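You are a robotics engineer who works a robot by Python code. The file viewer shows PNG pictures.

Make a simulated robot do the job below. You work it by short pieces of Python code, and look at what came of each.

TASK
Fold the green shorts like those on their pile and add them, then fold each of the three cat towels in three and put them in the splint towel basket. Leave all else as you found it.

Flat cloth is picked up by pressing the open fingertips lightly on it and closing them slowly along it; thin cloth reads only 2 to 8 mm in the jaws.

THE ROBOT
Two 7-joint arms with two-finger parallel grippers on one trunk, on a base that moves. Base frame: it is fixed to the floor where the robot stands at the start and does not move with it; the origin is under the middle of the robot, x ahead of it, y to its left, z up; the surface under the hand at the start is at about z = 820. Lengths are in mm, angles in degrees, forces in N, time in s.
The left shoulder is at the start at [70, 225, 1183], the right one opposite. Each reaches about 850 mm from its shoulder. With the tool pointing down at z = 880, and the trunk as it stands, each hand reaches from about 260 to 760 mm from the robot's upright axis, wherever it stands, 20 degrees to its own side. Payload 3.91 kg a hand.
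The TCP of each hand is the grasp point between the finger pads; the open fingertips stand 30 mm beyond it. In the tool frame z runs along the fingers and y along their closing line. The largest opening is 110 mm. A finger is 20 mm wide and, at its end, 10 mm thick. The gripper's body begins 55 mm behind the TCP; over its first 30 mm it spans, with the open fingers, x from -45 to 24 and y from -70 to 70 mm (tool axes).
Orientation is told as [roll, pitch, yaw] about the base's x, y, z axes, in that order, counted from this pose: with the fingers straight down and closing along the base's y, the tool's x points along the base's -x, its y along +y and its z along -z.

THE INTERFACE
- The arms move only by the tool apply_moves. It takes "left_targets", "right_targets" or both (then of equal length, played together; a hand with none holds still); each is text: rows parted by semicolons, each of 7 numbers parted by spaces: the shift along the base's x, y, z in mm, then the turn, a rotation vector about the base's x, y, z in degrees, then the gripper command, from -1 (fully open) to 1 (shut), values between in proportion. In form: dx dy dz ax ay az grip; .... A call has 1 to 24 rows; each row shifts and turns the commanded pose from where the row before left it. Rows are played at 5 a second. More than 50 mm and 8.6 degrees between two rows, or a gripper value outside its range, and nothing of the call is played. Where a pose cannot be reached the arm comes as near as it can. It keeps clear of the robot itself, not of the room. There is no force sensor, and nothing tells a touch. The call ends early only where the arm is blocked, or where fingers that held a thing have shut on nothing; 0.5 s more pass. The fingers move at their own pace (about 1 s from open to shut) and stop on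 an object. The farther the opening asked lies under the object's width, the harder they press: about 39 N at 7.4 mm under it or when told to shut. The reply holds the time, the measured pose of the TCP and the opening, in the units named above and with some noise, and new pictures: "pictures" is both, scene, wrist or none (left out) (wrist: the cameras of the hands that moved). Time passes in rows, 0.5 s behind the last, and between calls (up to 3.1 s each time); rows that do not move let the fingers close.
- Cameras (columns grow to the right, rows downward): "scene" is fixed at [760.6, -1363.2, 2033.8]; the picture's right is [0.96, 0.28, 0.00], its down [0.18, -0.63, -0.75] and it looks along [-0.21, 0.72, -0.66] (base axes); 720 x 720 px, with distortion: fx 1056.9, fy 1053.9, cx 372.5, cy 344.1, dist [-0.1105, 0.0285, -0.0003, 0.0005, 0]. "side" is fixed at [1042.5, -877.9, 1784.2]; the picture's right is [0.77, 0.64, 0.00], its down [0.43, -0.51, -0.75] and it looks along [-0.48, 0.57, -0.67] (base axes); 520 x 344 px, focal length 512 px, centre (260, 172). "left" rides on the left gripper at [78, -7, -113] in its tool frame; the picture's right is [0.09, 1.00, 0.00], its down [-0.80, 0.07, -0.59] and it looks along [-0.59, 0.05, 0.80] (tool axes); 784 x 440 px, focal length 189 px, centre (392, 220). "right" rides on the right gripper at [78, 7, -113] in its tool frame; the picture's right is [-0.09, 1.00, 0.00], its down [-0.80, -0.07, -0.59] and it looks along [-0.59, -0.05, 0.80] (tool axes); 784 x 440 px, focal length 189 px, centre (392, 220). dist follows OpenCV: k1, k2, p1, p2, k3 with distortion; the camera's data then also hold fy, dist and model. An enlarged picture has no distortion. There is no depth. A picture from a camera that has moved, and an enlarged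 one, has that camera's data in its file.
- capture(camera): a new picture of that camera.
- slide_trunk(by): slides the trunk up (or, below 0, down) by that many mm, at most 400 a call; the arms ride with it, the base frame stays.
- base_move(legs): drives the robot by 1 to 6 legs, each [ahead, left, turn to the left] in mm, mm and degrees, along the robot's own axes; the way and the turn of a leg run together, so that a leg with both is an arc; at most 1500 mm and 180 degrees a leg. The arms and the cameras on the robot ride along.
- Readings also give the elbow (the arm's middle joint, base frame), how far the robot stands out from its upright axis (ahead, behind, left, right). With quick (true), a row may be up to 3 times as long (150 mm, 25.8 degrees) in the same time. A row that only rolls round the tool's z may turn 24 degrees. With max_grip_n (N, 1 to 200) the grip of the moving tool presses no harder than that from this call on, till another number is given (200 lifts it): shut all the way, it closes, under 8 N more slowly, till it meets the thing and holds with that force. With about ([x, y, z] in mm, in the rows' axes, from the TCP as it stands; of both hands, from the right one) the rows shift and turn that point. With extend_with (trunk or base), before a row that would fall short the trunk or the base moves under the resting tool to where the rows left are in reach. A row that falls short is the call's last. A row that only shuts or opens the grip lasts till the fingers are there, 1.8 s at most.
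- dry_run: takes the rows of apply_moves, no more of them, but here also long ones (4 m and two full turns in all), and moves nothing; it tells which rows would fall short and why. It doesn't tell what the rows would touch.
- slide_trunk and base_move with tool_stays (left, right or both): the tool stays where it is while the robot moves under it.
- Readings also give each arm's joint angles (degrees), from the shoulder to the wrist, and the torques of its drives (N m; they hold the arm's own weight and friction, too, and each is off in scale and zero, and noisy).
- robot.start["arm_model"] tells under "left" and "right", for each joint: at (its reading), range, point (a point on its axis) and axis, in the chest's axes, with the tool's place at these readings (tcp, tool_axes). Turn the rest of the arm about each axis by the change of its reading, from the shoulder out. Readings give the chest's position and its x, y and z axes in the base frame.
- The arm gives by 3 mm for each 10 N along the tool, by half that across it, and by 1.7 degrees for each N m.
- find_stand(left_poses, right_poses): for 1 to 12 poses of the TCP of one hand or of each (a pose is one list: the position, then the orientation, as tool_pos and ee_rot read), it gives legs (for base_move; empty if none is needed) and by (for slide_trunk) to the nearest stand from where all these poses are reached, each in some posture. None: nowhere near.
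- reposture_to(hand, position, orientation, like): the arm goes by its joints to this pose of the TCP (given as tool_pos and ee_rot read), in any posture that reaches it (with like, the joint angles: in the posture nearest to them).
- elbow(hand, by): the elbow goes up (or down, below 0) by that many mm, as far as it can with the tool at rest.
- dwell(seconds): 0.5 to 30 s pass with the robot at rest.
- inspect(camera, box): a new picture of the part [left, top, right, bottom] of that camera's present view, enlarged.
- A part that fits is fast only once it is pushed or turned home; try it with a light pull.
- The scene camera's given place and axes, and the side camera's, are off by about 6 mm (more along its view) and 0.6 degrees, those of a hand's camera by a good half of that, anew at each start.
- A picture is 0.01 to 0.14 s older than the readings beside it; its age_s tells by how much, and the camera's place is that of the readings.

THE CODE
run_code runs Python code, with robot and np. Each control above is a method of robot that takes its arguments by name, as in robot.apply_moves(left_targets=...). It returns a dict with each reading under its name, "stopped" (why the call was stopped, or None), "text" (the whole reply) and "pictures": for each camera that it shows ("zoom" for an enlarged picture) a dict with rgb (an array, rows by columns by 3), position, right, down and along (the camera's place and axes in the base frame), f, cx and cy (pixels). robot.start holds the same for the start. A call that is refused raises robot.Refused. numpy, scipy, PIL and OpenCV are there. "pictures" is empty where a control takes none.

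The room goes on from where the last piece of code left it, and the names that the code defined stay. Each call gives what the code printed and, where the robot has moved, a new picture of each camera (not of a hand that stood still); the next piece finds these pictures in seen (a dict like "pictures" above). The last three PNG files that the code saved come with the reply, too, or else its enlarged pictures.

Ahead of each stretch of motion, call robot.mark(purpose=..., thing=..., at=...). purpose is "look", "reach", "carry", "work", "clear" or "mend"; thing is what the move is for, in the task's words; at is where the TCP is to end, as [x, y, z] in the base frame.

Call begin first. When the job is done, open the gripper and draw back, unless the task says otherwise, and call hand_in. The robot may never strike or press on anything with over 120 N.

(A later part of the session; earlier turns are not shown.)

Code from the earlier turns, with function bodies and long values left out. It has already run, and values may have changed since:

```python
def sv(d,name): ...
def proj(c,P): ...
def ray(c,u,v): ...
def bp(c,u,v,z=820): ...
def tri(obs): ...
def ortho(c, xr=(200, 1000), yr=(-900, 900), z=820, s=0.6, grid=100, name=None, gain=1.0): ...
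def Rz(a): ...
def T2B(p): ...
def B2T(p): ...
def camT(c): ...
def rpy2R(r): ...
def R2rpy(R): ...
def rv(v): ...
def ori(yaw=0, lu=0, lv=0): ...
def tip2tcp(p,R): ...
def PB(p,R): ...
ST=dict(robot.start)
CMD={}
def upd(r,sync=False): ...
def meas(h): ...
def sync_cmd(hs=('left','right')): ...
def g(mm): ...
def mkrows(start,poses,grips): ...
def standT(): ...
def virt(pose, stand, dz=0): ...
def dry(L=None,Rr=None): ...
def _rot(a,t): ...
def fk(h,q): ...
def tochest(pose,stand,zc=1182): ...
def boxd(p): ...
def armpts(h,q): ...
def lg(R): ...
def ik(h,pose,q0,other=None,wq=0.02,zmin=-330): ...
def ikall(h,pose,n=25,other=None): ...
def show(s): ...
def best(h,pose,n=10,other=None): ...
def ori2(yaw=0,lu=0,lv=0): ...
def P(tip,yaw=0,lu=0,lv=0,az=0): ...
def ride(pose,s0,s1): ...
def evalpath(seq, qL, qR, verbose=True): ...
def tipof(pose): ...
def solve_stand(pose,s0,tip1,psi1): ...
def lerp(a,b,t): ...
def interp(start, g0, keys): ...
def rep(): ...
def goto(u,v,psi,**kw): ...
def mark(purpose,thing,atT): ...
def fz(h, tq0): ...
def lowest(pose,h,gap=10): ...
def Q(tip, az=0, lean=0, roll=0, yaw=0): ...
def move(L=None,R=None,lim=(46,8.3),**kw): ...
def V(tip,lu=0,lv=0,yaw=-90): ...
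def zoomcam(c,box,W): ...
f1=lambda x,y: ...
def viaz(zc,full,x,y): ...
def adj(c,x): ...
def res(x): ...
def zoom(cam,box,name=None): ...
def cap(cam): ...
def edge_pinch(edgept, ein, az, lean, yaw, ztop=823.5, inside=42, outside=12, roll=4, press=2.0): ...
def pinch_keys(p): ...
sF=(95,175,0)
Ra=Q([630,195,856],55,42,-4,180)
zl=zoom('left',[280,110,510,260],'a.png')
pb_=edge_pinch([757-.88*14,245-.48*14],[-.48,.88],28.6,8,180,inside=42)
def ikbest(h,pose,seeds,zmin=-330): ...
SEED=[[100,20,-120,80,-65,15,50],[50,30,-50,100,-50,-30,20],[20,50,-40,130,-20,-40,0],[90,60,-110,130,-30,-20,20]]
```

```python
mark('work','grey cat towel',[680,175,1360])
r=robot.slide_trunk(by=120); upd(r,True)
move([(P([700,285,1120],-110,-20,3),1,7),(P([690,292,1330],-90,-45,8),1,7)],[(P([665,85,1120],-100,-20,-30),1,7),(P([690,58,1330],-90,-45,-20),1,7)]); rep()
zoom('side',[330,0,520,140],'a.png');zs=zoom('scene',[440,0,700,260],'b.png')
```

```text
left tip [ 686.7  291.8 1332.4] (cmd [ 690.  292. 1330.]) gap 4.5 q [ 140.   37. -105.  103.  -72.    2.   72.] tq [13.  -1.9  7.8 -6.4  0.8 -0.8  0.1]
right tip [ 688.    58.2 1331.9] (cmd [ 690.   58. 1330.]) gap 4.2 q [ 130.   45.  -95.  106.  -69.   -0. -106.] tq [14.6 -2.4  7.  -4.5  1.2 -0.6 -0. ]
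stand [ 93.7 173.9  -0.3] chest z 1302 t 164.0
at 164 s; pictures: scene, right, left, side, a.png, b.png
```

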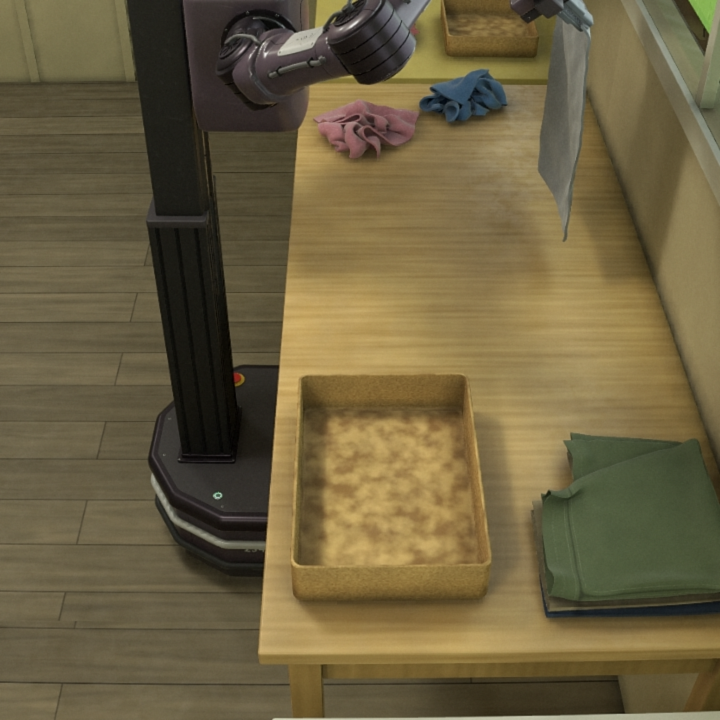

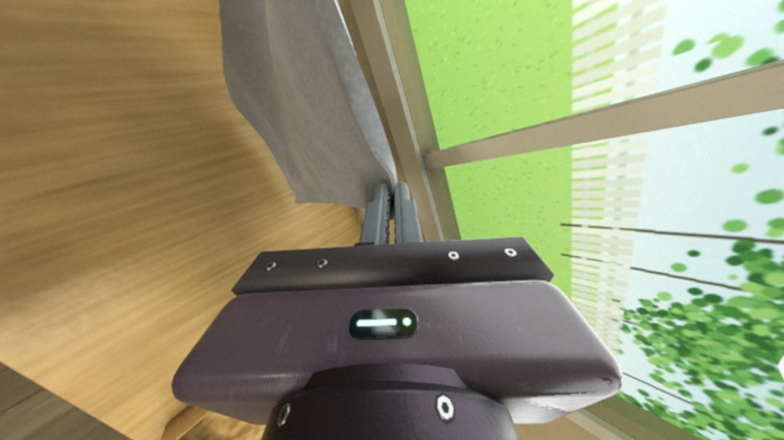

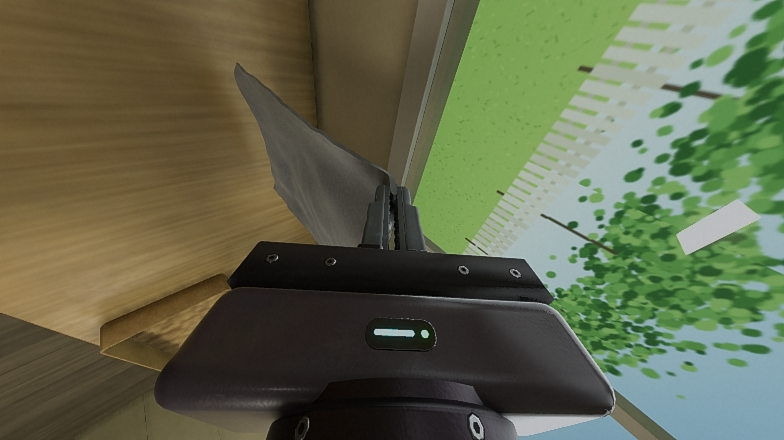

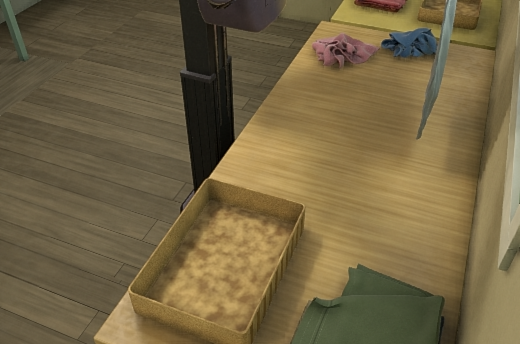

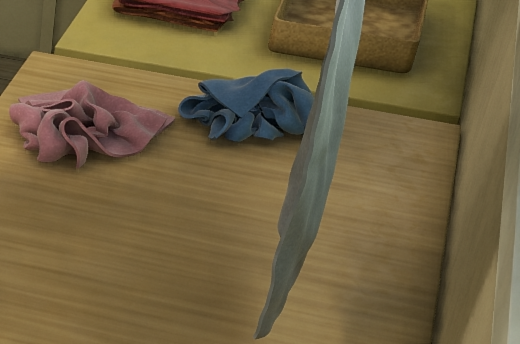

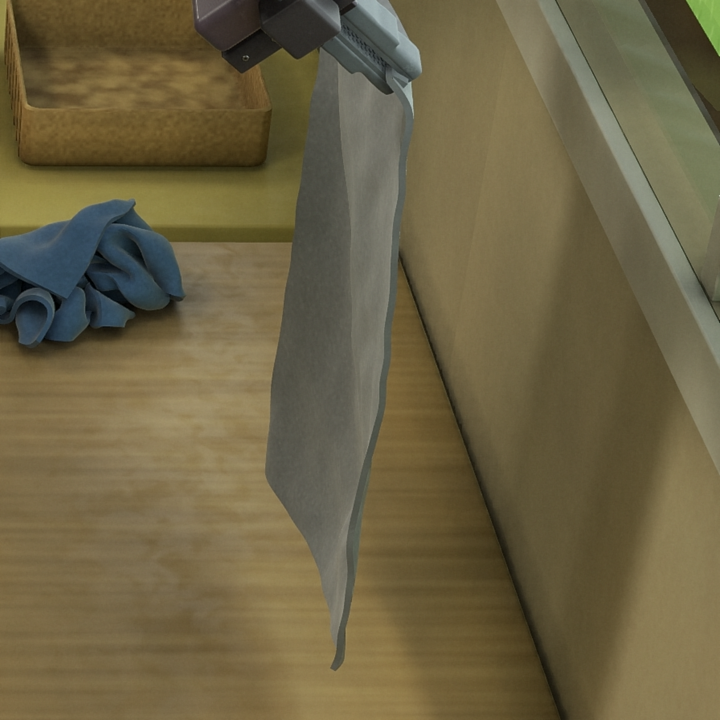

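```python
zd=zoom('side',[330,0,520,140]); cl=cap('left'); cr=cap('right')
print('near corner',tri([(zs,336,669),(zd,259,338),(cr,297,201)]))
print('left corner',tri([(zs,266,474),(cl,238,64),(zd,279,230)]))
zoom('right',[180,0,460,230],'a.png'); zoom('left',[200,40,460,260],'b.png');
```

```text
near corner (array([700.33625957,  48.46561044, 909.01647686]), [3.3, 7.4, 5.4])
left corner (array([687.7696316 , 309.54592258, 896.26509923]), [2.7, 9.9, 12.2])
at 168 s; pictures: a.png, b.png
```

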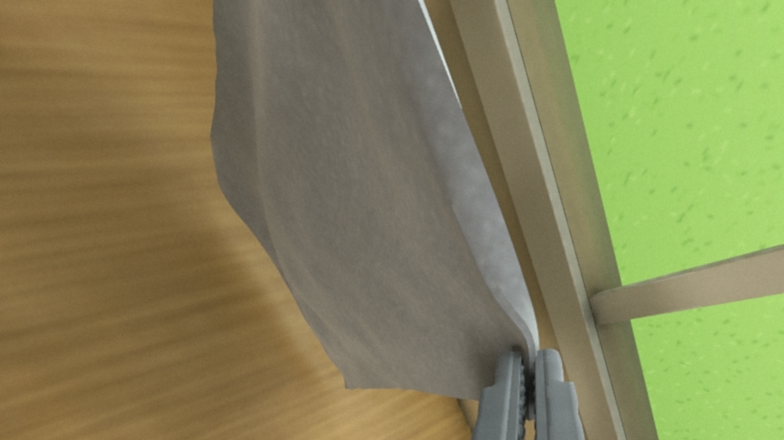

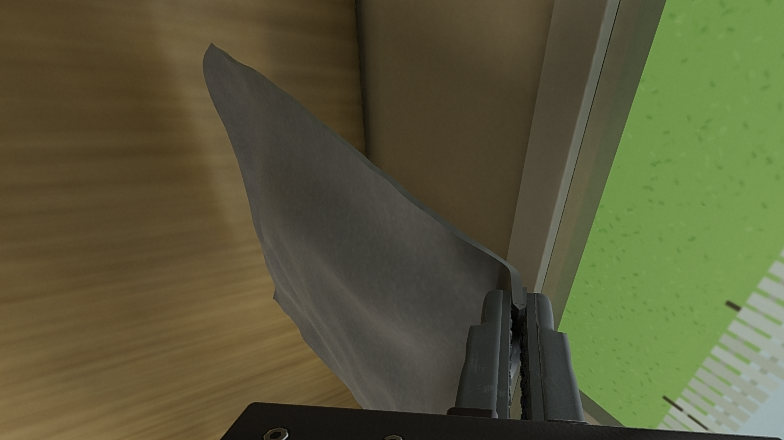

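```python
def both(path,vc,half,grip=1,lvL=8,lvR=-12,yawL=-90,yawR=-90):
    L=[(P([p[0],vc+half,p[1]],yawL,p[2],lvL),p[4] if len(p)>4 else grip,p[3]) for p in path]
    R=[(P([p[0],vc-half,p[1]],yawR,p[2],lvR),p[4] if len(p)>4 else grip,p[3]) for p in path]
    return L,R
mark('work','grey cat towel',[460,175,975])
L,R=both([(742,1268,-45,5),(700,1208,-42,3),(560,1065,-25,6),(455,945,-8,6)],175,120,lvR=-15)
move(L,R); rep()
zoom('side',[290,30,500,170],'a.png');zs=zoom('scene',[360,90,620,350],'b.png'); ortho(zs,xr=(350,850),yr=(-50,450),z=824,s=1.6,grid=50,name='c.png',gain=1.3)
```

```text
left tip [451.5 294.7 946.5] (cmd [455. 295. 945.]) gap 4.2 q [ 106.   45. -123.  133.  -57.  -14.   83.] tq [11.6 -1.4  6.9 -0.3 -0.  -0.   0.2]
right tip [452.2  55.3 946.5] (cmd [455.  55. 945.]) gap 4.2 q [  98.   55. -117.  133.  -54.  -14. -108.] tq [12.8 -0.1  5.8  0.8  0.1  0.  -0. ]
stand [ 93.7 173.9  -0.3] chest z 1302 t 172.0
at 172 s; pictures: scene, right, left, side, a.png, b.png, c.png
```

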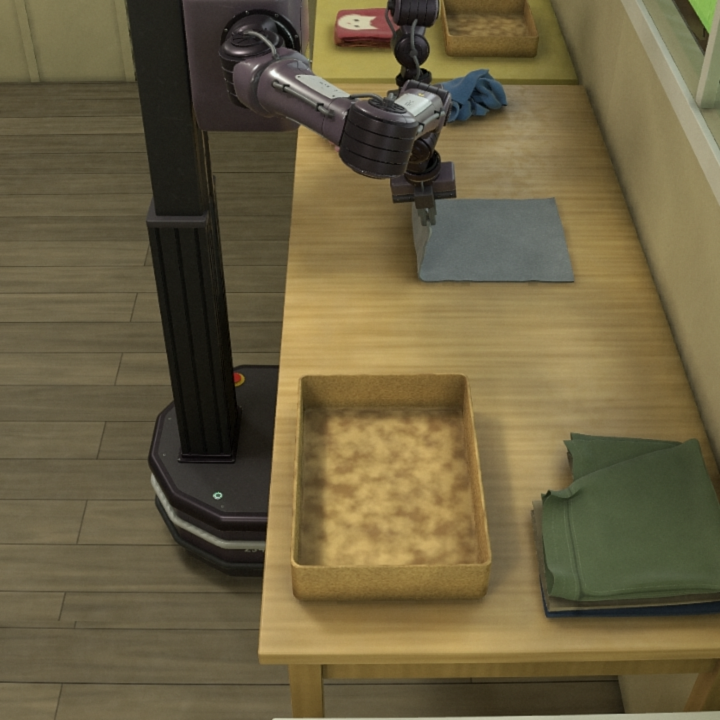

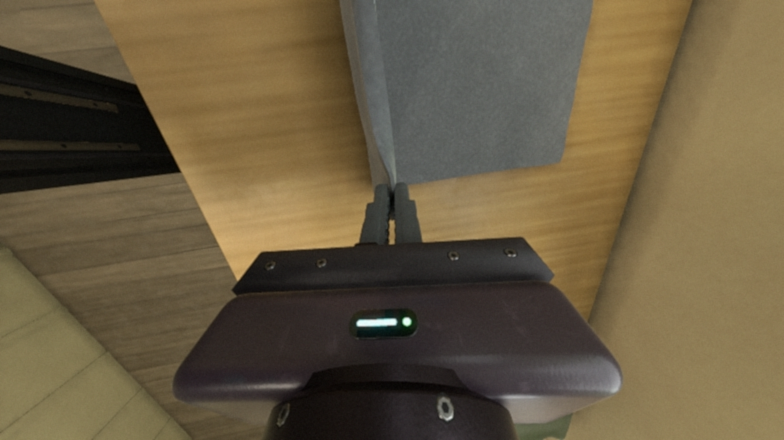

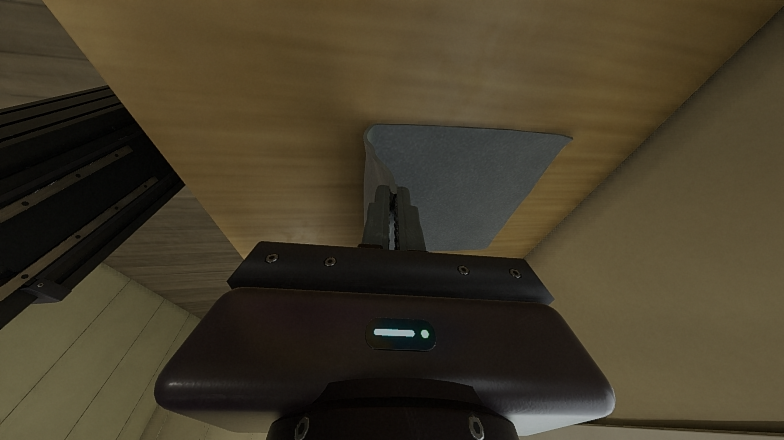

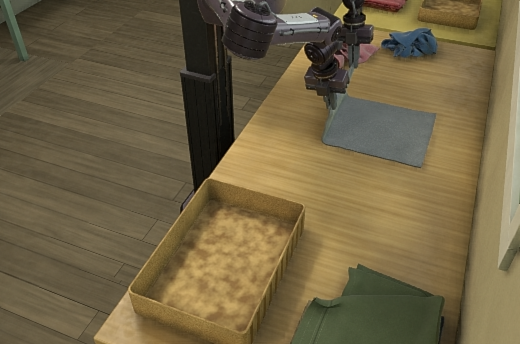

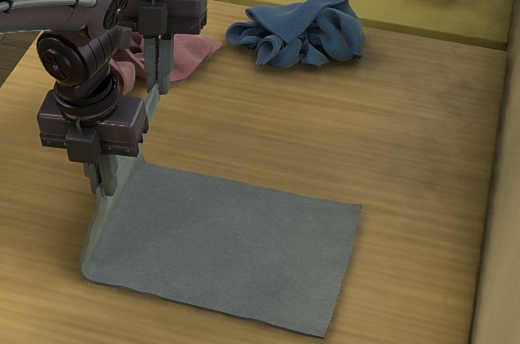

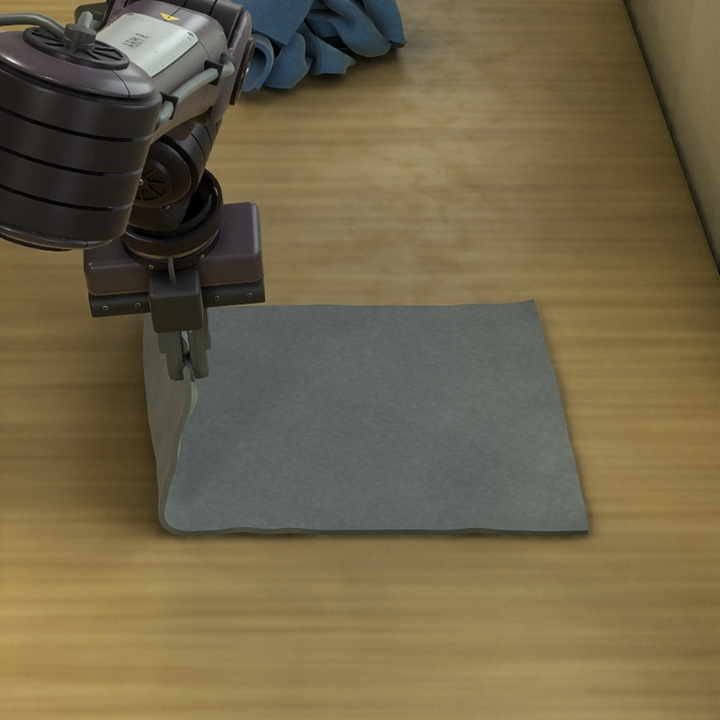

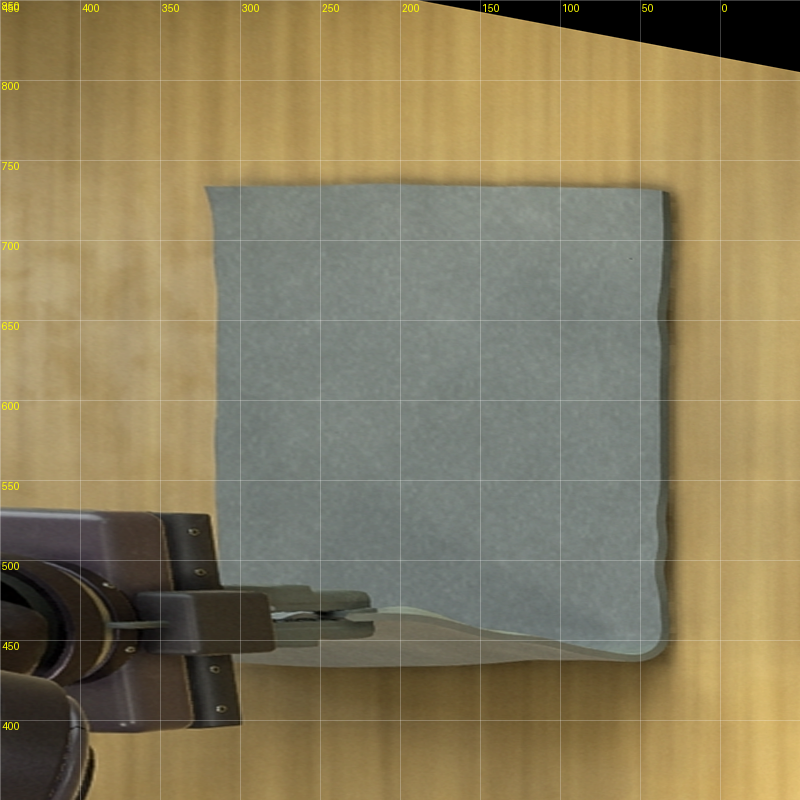

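```python
mark('work','grey cat towel',[533,175,868])
L,R=both([(478,897,0,3),(512,855,8,3),(529,839,12,3)],175,121,lvL=5,lvR=-12); move(L,R)
mark('clear','grey cat towel',[600,175,930])
L,R=both([(549,836,10,3,g(46)),(570,850,8,2,g(50)),(620,890,3,3,g(52))],175,121,lvL=5,lvR=-10); move(L,R); rep()
zoom('side',[290,30,500,170],'a.png');zs=zoom('scene',[380,130,600,350],'b.png'); ortho(zs,xr=(350,850),yr=(-50,450),z=826,s=1.6,grid=50,name='c.png',gain=1.3)
```

```text
left tip [619.7 295.4 890.7] (cmd [620. 296. 890.]) gap 51.2 q [  97.   23. -125.   82.  -56.   16.   61.] tq [17.2 -0.7  7.6 -2.6  0.3  0.2  0.1]
right tip [620.   53.2 890.2] (cmd [620.  54. 890.]) gap 50.8 q [  93.   28. -118.   81.  -57.   14. -125.] tq [19.5 -0.6  6.9 -0.5  0.3  0.1  0. ]
stand [ 93.7 173.9  -0.3] chest z 1303 t 177.4
at 177 s; pictures: scene, right, left, side, a.png, b.png, c.png
```

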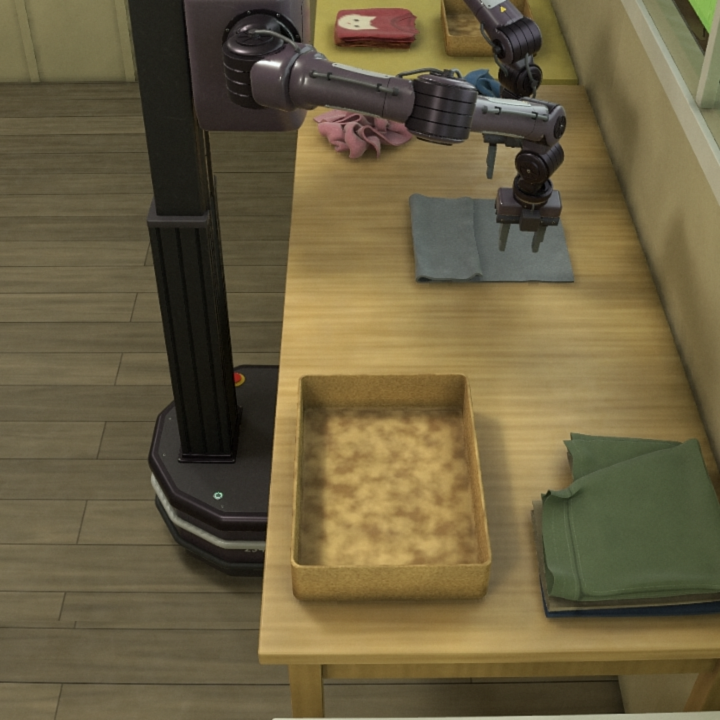

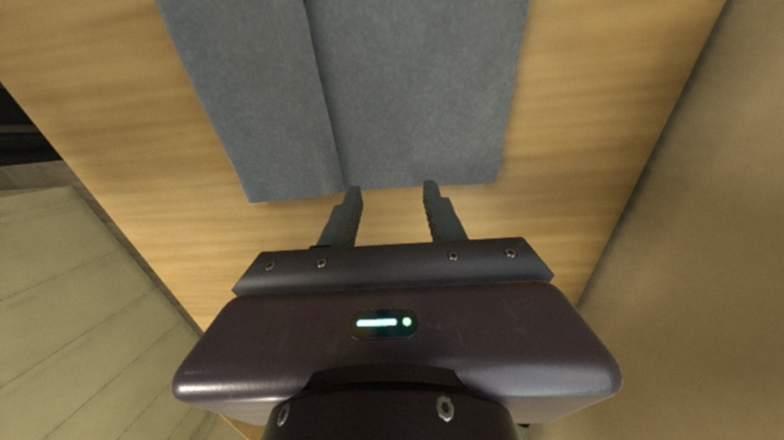

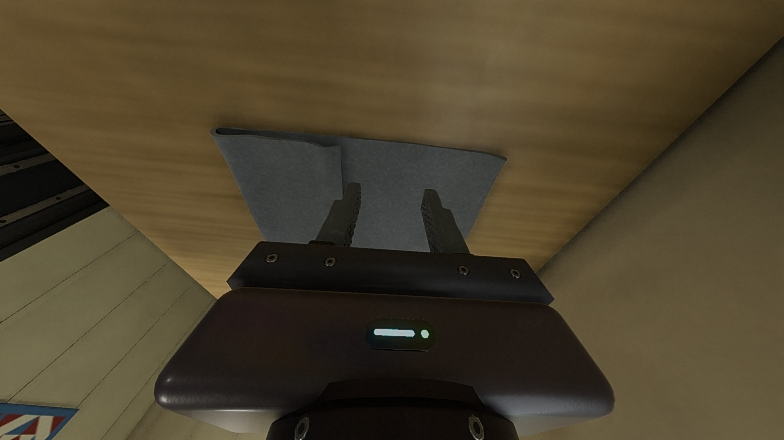

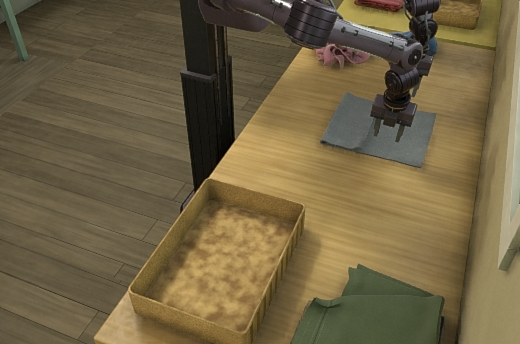

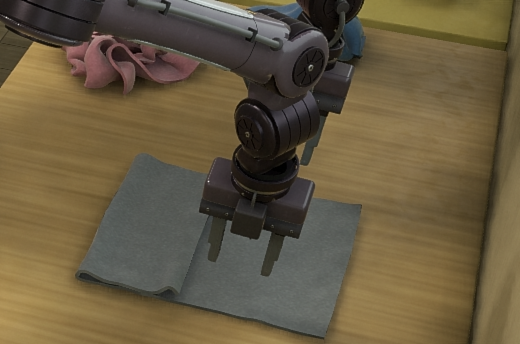

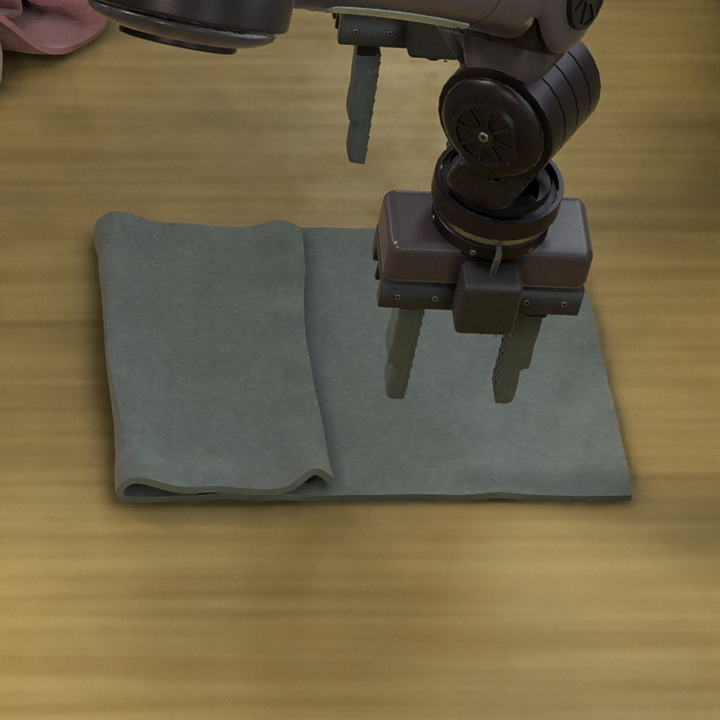

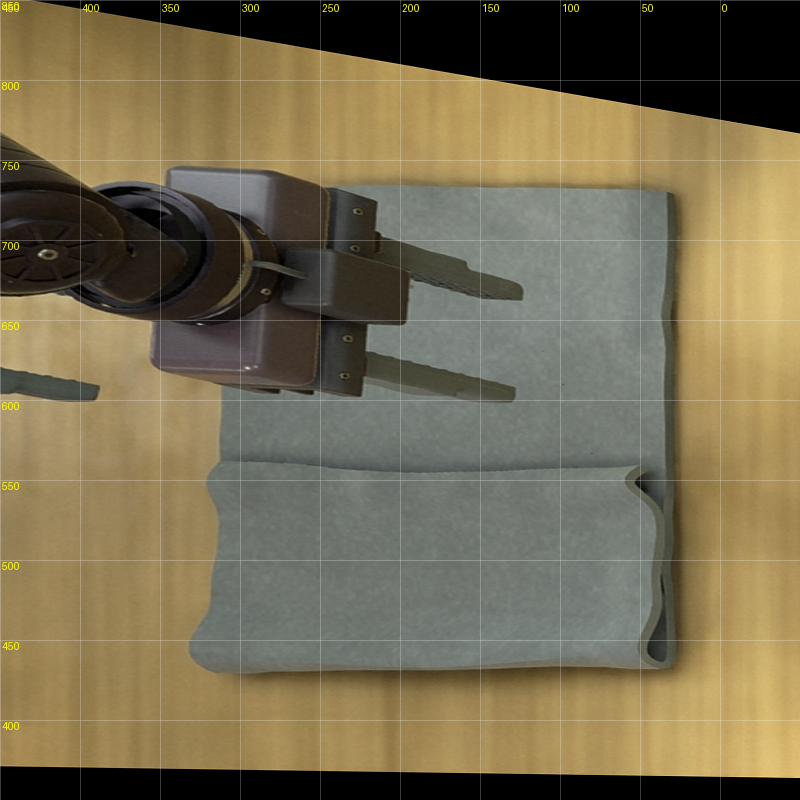

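```python
def ukeys(uedge,v,sgn,ztop=823.5,inside=36,outside=12,tilt=4,lv=0,yaw=-90,press=1.5):
    # closing along u; sgn=+1: the outer finger is the far one
    op=inside+outside; dz=10*abs(np.sin(np.radians(lv)))
    def at(gap,z=0): return P([uedge-sgn*(inside-gap/2),v,ztop+dz-gap/2*np.sin(np.radians(tilt))-press+z],yaw,sgn*tilt,lv)
    return dict(hover=at(op,40),low=at(op,12),down=at(op),mid=at(18),shut=at(8),op=op)
pl=ukeys(734,301,1,lv=4); pr=ukeys(731,52,1,lv=-6)
mark('reach','grey cat towel',[702,176,852])
move([(pl['hover'],g(pl['op']),4),(pl['low'],g(pl['op']),2)]+pinch_keys(pl),[(pr['hover'],g(pr['op']),4),(pr['low'],g(pr['op']),2)]+pinch_keys(pr)); rep()
mark('work','grey cat towel',[445,176,862])
L,R=both([(680,880,-8,3),(585,928,-30,5),(500,888,-48,4),(470,850,-52,3)],176,123,lvL=5,lvR=-7)
print(lowest(L[-1][0],'left'),lowest(R[-1][0],'right'))
move(L,R); rep()
zoom('side',[290,30,500,170],'a.png');zs=zoom('scene',[340,130,560,350],'b.png'); ortho(zs,xr=(350,750),yr=(-50,450),z=830,s=1.6,grid=50,name='c.png',gain=1.3)
```

```text
left tip [703.9 299.5 823.7] (cmd [702.  301.  822.4]) gap 4.0 q [  81.    3. -128.   35.  -59.   29.   42.] tq [18.3  0.2  2.9 -3.2 -0.2  0.1  0.1]
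right tip [701.   53.2 823.9] (cmd [699.   52.  822.8]) gap 8.0 q [  82.    4. -128.   38.  -56.   30. -136.] tq [20.1  0.3  2.7 -3.  -0.2  0.2  0. ]
stand [ 93.7 173.9  -0.3] chest z 1302 t 180.8
{'body': np.float64(845.0), 'tips': np.float64(837.0), 'cam': np.float64(896.0), 'wrist': np.float64(911.0), 'umax': np.float64(479.0)} {'body': np.float64(842.0), 'tips': np.float64(837.0), 'cam': np.float64(922.0), 'wrist': np.float64(909.0), 'umax': np.float64(479.0)}
DRY: right hand would fall short: row 12, 13, 14, 15 (row 12: joint 3 at its end (1 is at the shoulder); short by 9.0 mm and 2.0 degrees; another posture of the arm reaches the last pose; with extend_with the robot looks for a place from which the rows are in reach)
Traceback (most recent call last):
  File "code67", line 13, in <module>
    move(L,R); rep()
    ~~~~^^^^^
  File "code39", line 16, in move
    return _move(ks['left'],ks['right'],**kw)
  File "code13", line 33, in move
    if bad: raise ValueError('dry run short')
            ^^^^^^^^^^^^^^^^^^^^^^^^^^^^^^^^^
ValueError: dry run short
at 181 s; pictures: scene, right, left, side
```

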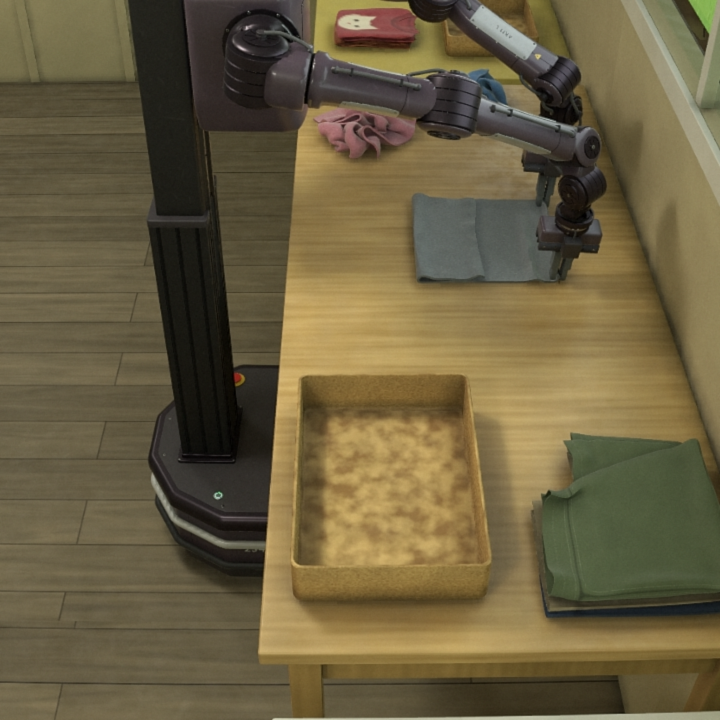

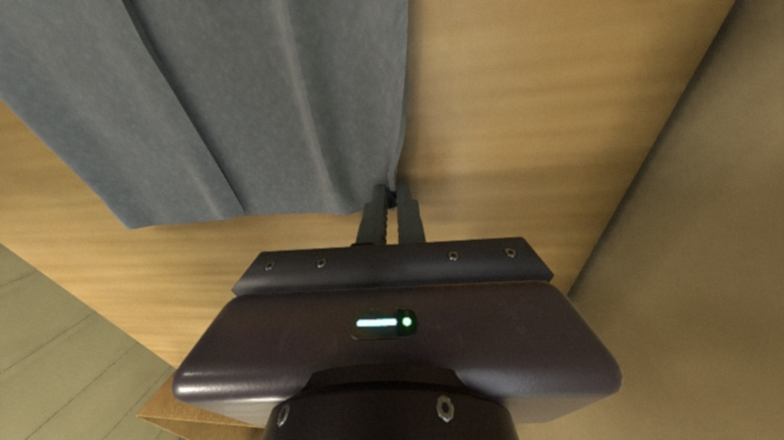

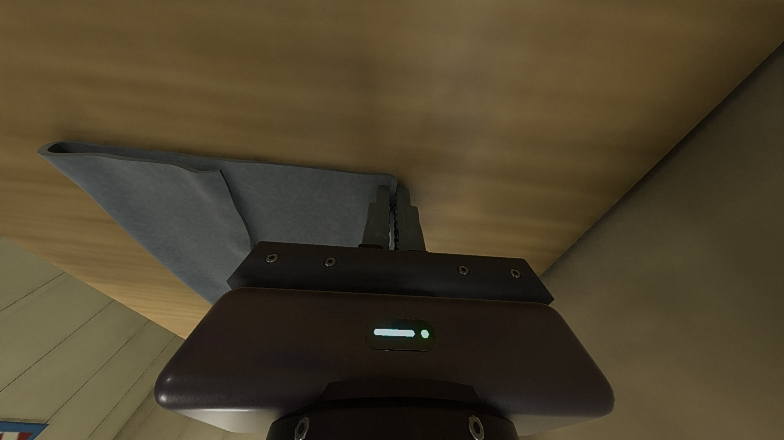

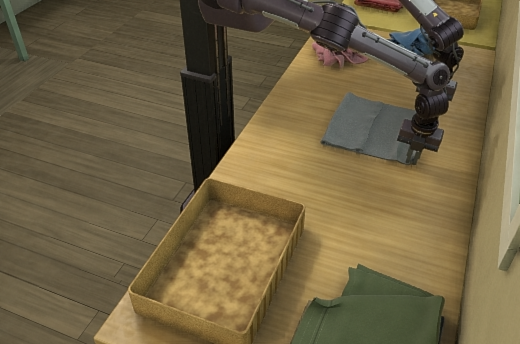

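```python
for lu,lvr,lvl in ((-52,-20,15),(-45,-15,10),(-40,-15,10),(-40,-25,15),(-35,-10,8)):
    L,R=both([(680,880,-8,3),(585,928,lu*.55,5),(500,888,lu*.92,4),(470,850,lu,3)],176,123,lvL=lvl,lvR=lvr)
    print(lu,lvr,lowest(R[-1][0],'right')['body']); move(L,R,test=True)
```

```text
-52 -20 832.0
left rows 15 max step 28.7 mm 5.4 deg
right rows 15 max step 28.7 mm 6.1 deg
DRY: right hand would fall short: row 12, 13, 14, 15 (row 12: joint 3, 7 at its end (1 is at the shoulder); short by 4.0 mm and 1.0 degrees; another posture of the arm reaches the last pose; with extend_with the robot looks for a place from which the rows are in reach)
-45 -15 849.0
left rows 15 max step 28.4 mm 4.5 deg
right rows 15 max step 28.4 mm 5.0 deg
DRY: right hand would fall short: row 15 (row 15: joint 3, 7 at its end (1 is at the shoulder); short by 16.0 mm and 2.0 degrees; another posture of the arm reaches the last pose; with extend_with the robot looks for a place from which the rows are in reach)
-40 -15 858.0
left rows 15 max step 28.1 mm 4.5 deg
right rows 15 max step 28.1 mm 5.0 deg
DRY: every row is in reach
-40 -25 849.0
left rows 15 max step 28.1 mm 5.4 deg
right rows 15 max step 28.1 mm 7.5 deg
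DRY: every row is in reach
-35 -10 871.0
left rows 15 max step 27.9 mm 4.2 deg
right rows 15 max step 27.9 mm 4.2 deg
DRY: every row is in reach
at 181 s; pictures: scene, side
```

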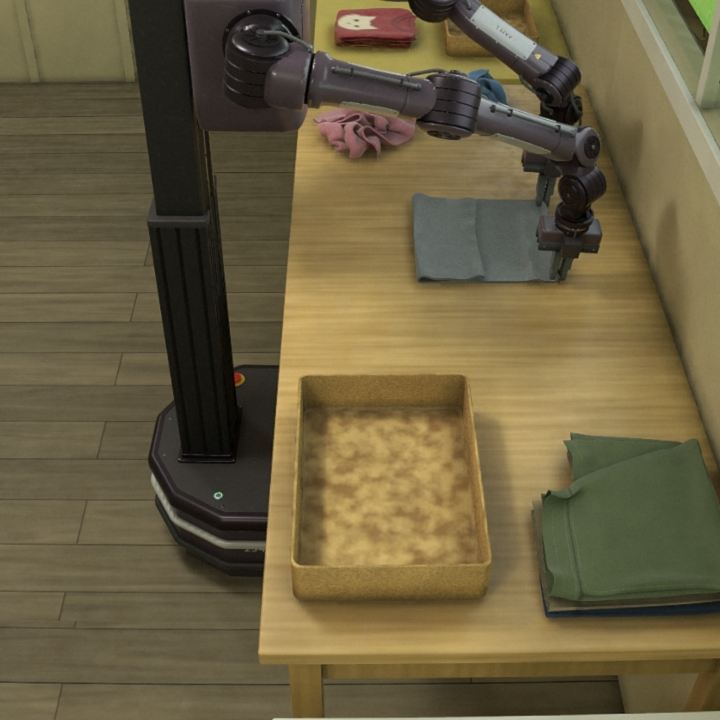

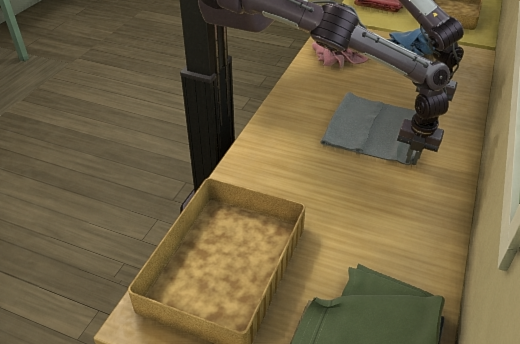

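```python
L,R=both([(680,880,-8,3),(585,928,-20,5),(500,888,-32,4),(468,850,-35,3)],176,123,lvL=8,lvR=-12); move(L,R)
mark('clear','grey cat towel',[425,176,900])
L,R=both([(472,852,-33,2,g(26)),(435,852,-22,4,g(28)),(425,880,-10,2,g(45))],176,123,lvL=6,lvR=-10); move(L,R); rep()
zoom('side',[290,30,500,170],'a.png');zs=zoom('scene',[340,130,560,350],'b.png'); zl=zoom('left',[200,40,620,280],'c.png')
```

```text
left tip [424.4 298.2 881.4] (cmd [425. 299. 880.]) gap 45.0 q [  70.   50. -101.  129.  -68.  -34.   73.] tq [ 9.9  0.5  6.2  2.9  0.5 -0.2  0.1]
right tip [424.4  53.1 880.8] (cmd [425.  53. 880.]) gap 45.5 q [  80.   52. -113.  130.  -55.  -30. -111.] tq [11.   0.2  5.2  2.9  0.6 -0.1 -0. ]
stand [ 93.7 173.9  -0.3] chest z 1302 t 186.6
at 187 s; pictures: scene, right, left, side, a.png, b.png, c.png
```

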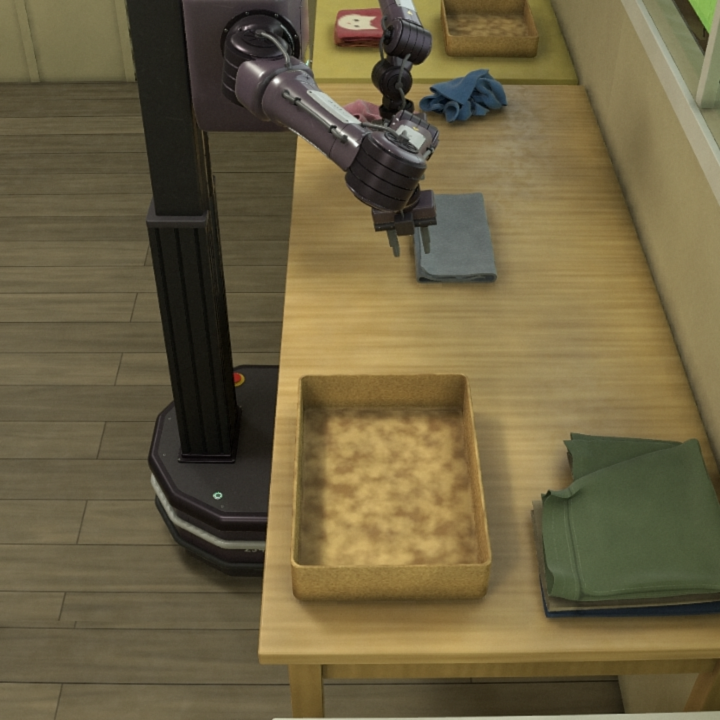

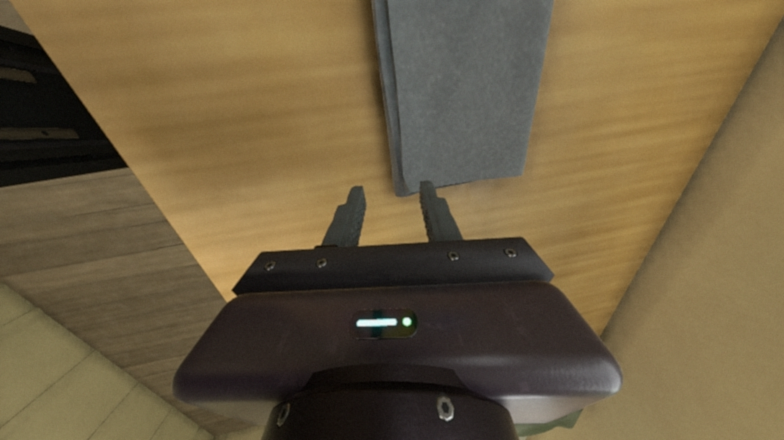

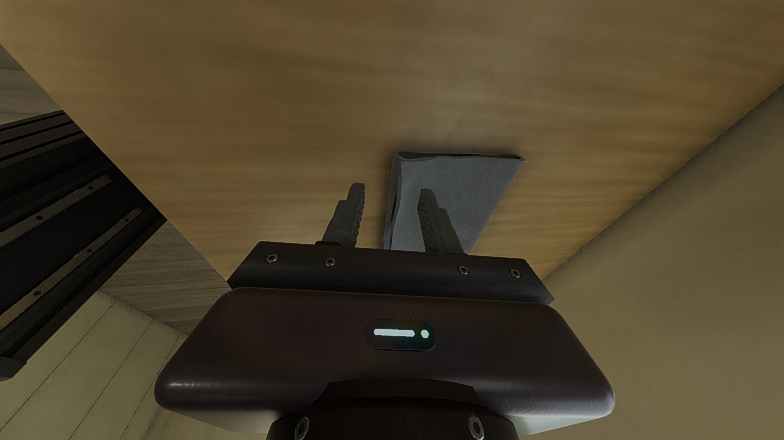

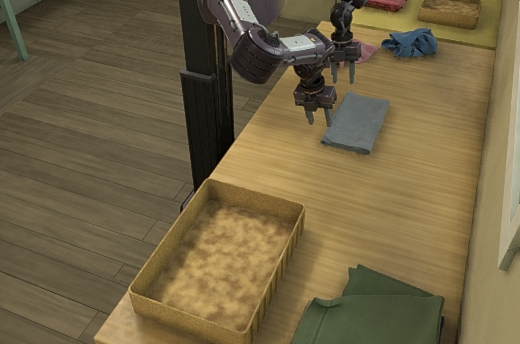

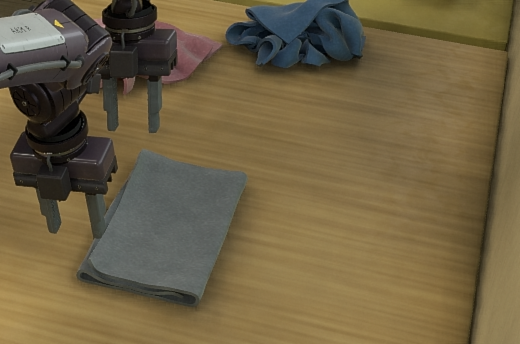

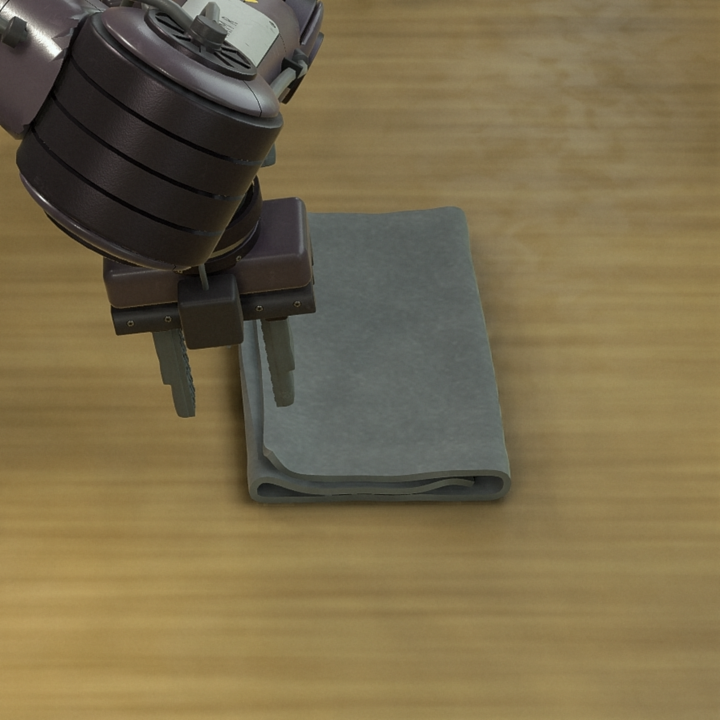

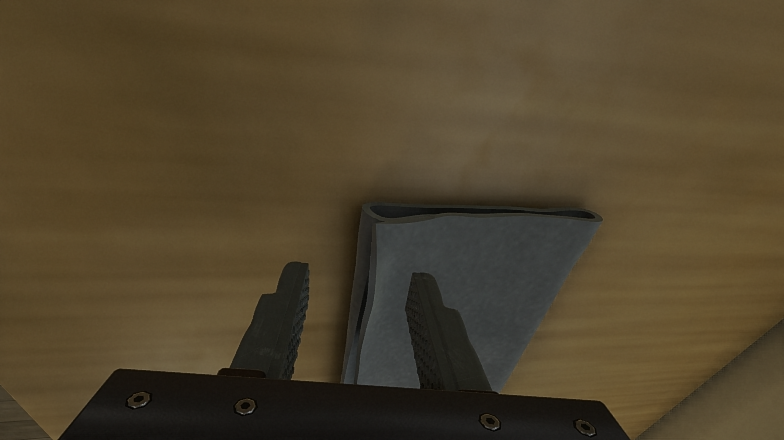

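```python
pl=ukeys(432,291,-1,ztop=829.5,inside=42,outside=12,tilt=8,lv=5); pr=ukeys(432,58,-1,ztop=829.5,inside=42,outside=12,tilt=8,lv=-8)
mark('reach','grey cat towel',[466,175,860])
move([(pl['hover'],g(pl['op']),3),(pl['low'],g(pl['op']),2)]+pinch_keys(pl),[(pr['hover'],g(pr['op']),3),(pr['low'],g(pr['op']),2)]+pinch_keys(pr)); rep()
mark('carry','grey cat towel',[445,-489,1075])
L,R=both([(490,885,-6,3),(550,965,-5,4),(590,1045,-5,4)],174.5,116.5,lvL=5,lvR=-8); move(L,R); rep()
zoom('side',[290,0,500,140],'a.png');zs=zoom('scene',[400,100,620,320],'b.png'); zl=zoom('left',[200,40,620,280],'c.png')
```

```text
left tip [468.6 289.3 830.7] (cmd [470.  291.  828.3]) gap 8.8 q [  68.   44. -102.  114.  -61.  -31.   64.] tq [11.6  1.4  6.3  1.2  0.1 -0.4  0.1]
right tip [469.6  58.3 830.1] (cmd [470.   58.  828.8]) gap 11.0 q [  76.   44. -113.  115.  -51.  -26. -117.] tq [13.   1.2  5.7  2.2  0.2 -0.3  0.1]
stand [ 93.7 173.9  -0.3] chest z 1302 t 189.9
left tip [ 589.4  290.2 1046.3] (cmd [ 590.  291. 1045.]) gap 8.5 q [ 113.   35. -112.  105.  -70.   13.   70.] tq [15.1 -0.2  8.3 -2.9  0.1 -0.2  0.1]
right tip [ 590.    57.9 1045.9] (cmd [ 590.   58. 1045.]) gap 10.8 q [ 108.   38. -107.  105.  -71.   11. -112.] tq [16.8 -1.1  7.4 -2.   0.3 -0.1 -0. ]
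stand [ 93.7 173.9  -0.3] chest z 1302 t 192.7
at 193 s; pictures: scene, right, left, side, a.png, b.png, c.png
```

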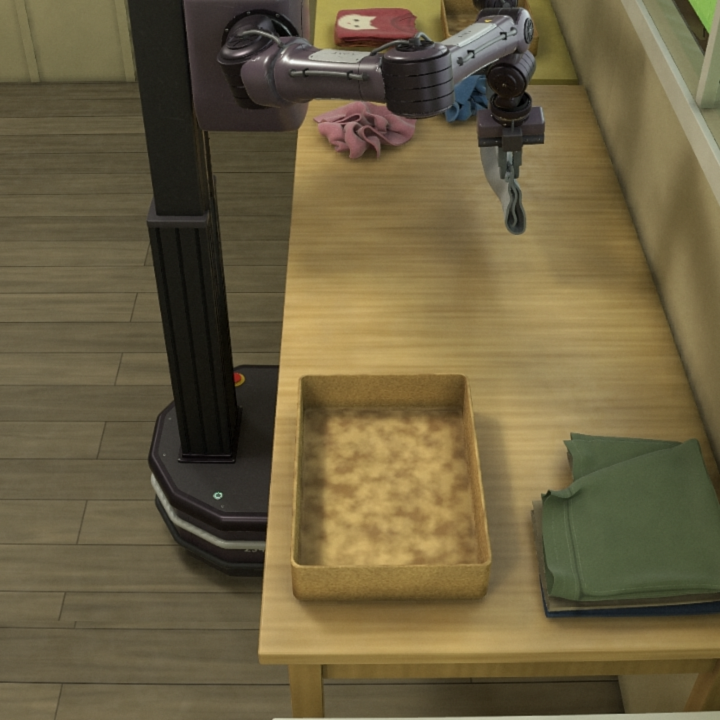

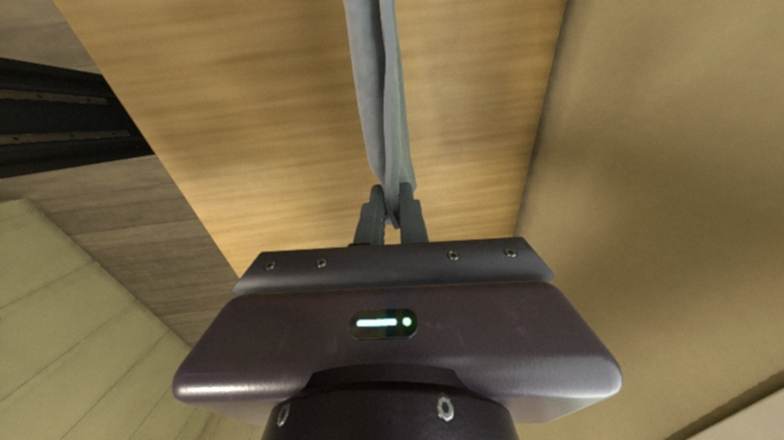

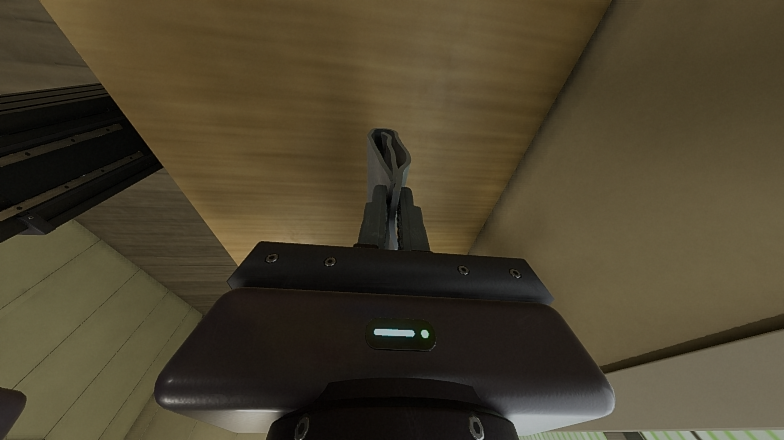

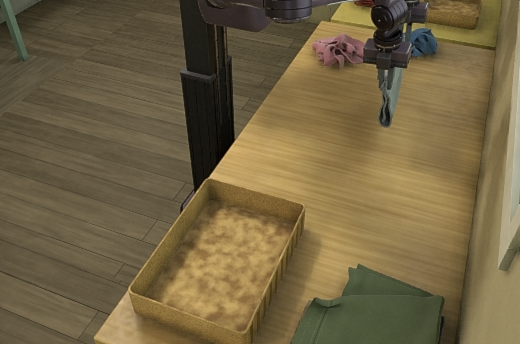

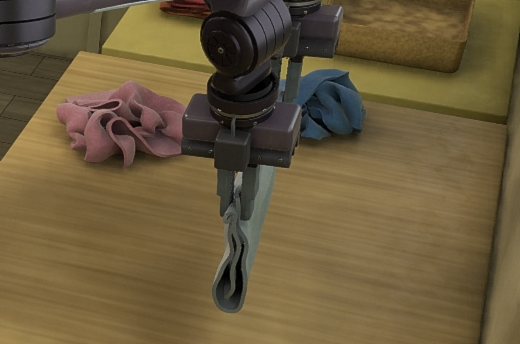

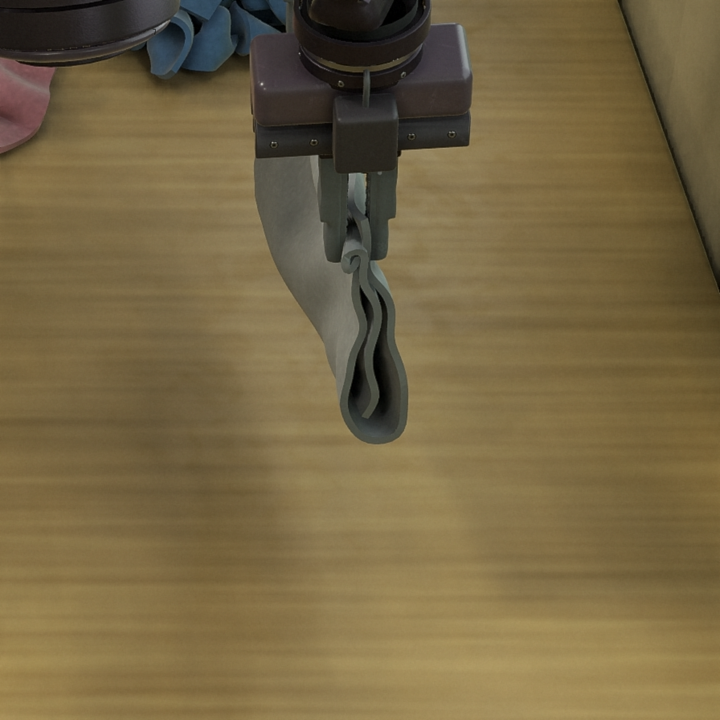

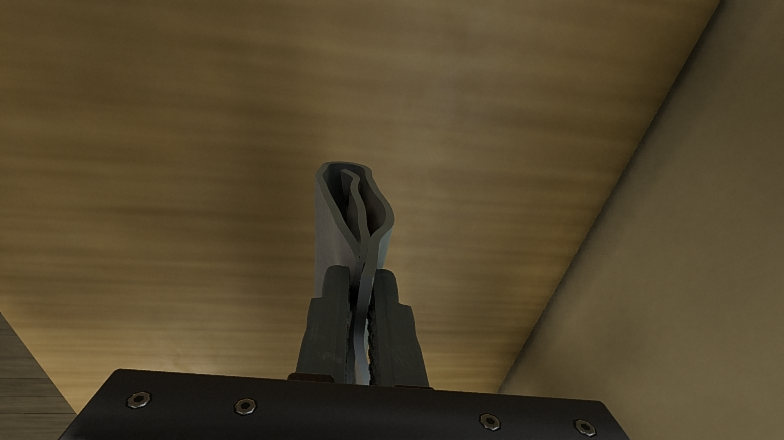

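```python
goto(-48,-489,0); rep()
L,R=both([(445,975,-3,4),(420,925,-3,3),(365,868,-4,4),(325,840,-5,4)],-489,116.5,lvL=3,lvR=-5)
print(lowest(L[-1][0],'left'),lowest(R[-1][0],'right'))
mark('carry','grey cat towel',[322,-489,870])
move(L,R); rep()
zoom('side',[110,160,340,344],'a.png');zs=zoom('scene',[270,350,530,610],'b.png'); zl=zoom('left',[200,0,620,260],'c.png')
```

```text
left tip [ 444.6 -389.  1046. ] (cmd [ 444.6 -389.  1046. ]) gap 8.5 q [ 113.   35. -112.  105.  -70.   13.   70.] tq [15.7 -0.3  8.4 -2.2  0.2 -0.1  0.1]
right tip [ 443.6 -621.  1045.5] (cmd [ 443.6 -621.  1045.5]) gap 10.8 q [ 108.   38. -107.  104.  -71.   11. -112.] tq [17.8 -0.1  7.6 -1.3  0.1 -0.   0. ]
stand [ -49.5 -502.6   -0.6] chest z 1302 t 198.6
{'body': np.float64(917.0), 'tips': np.float64(838.0), 'cam': np.float64(955.0), 'wrist': np.float64(1002.0), 'umax': np.float64(387.0)} {'body': np.float64(914.0), 'tips': np.float64(838.0), 'cam': np.float64(966.0), 'wrist': np.float64(1000.0), 'umax': np.float64(387.0)}
left tip [ 324.  -373.8  840.7] (cmd [ 325.  -372.5  840. ]) gap 8.5 q [  90.   37. -126.  115.  -52.  -19.   74.] tq [13.1  0.3  6.3  0.9 -0.1  0.   0.1]
right tip [ 324.1 -606.3  840.7] (cmd [ 325.  -605.5  840. ]) gap 10.5 q [  86.   34. -120.  113.  -54.  -19. -107.] tq [14.7 -0.7  6.1  1.3 -0.1  0.1  0. ]
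stand [ -49.6 -502.8   -0.6] chest z 1303 t 202.2
at 202 s; pictures: scene, right, left, side, a.png, b.png, c.png
```

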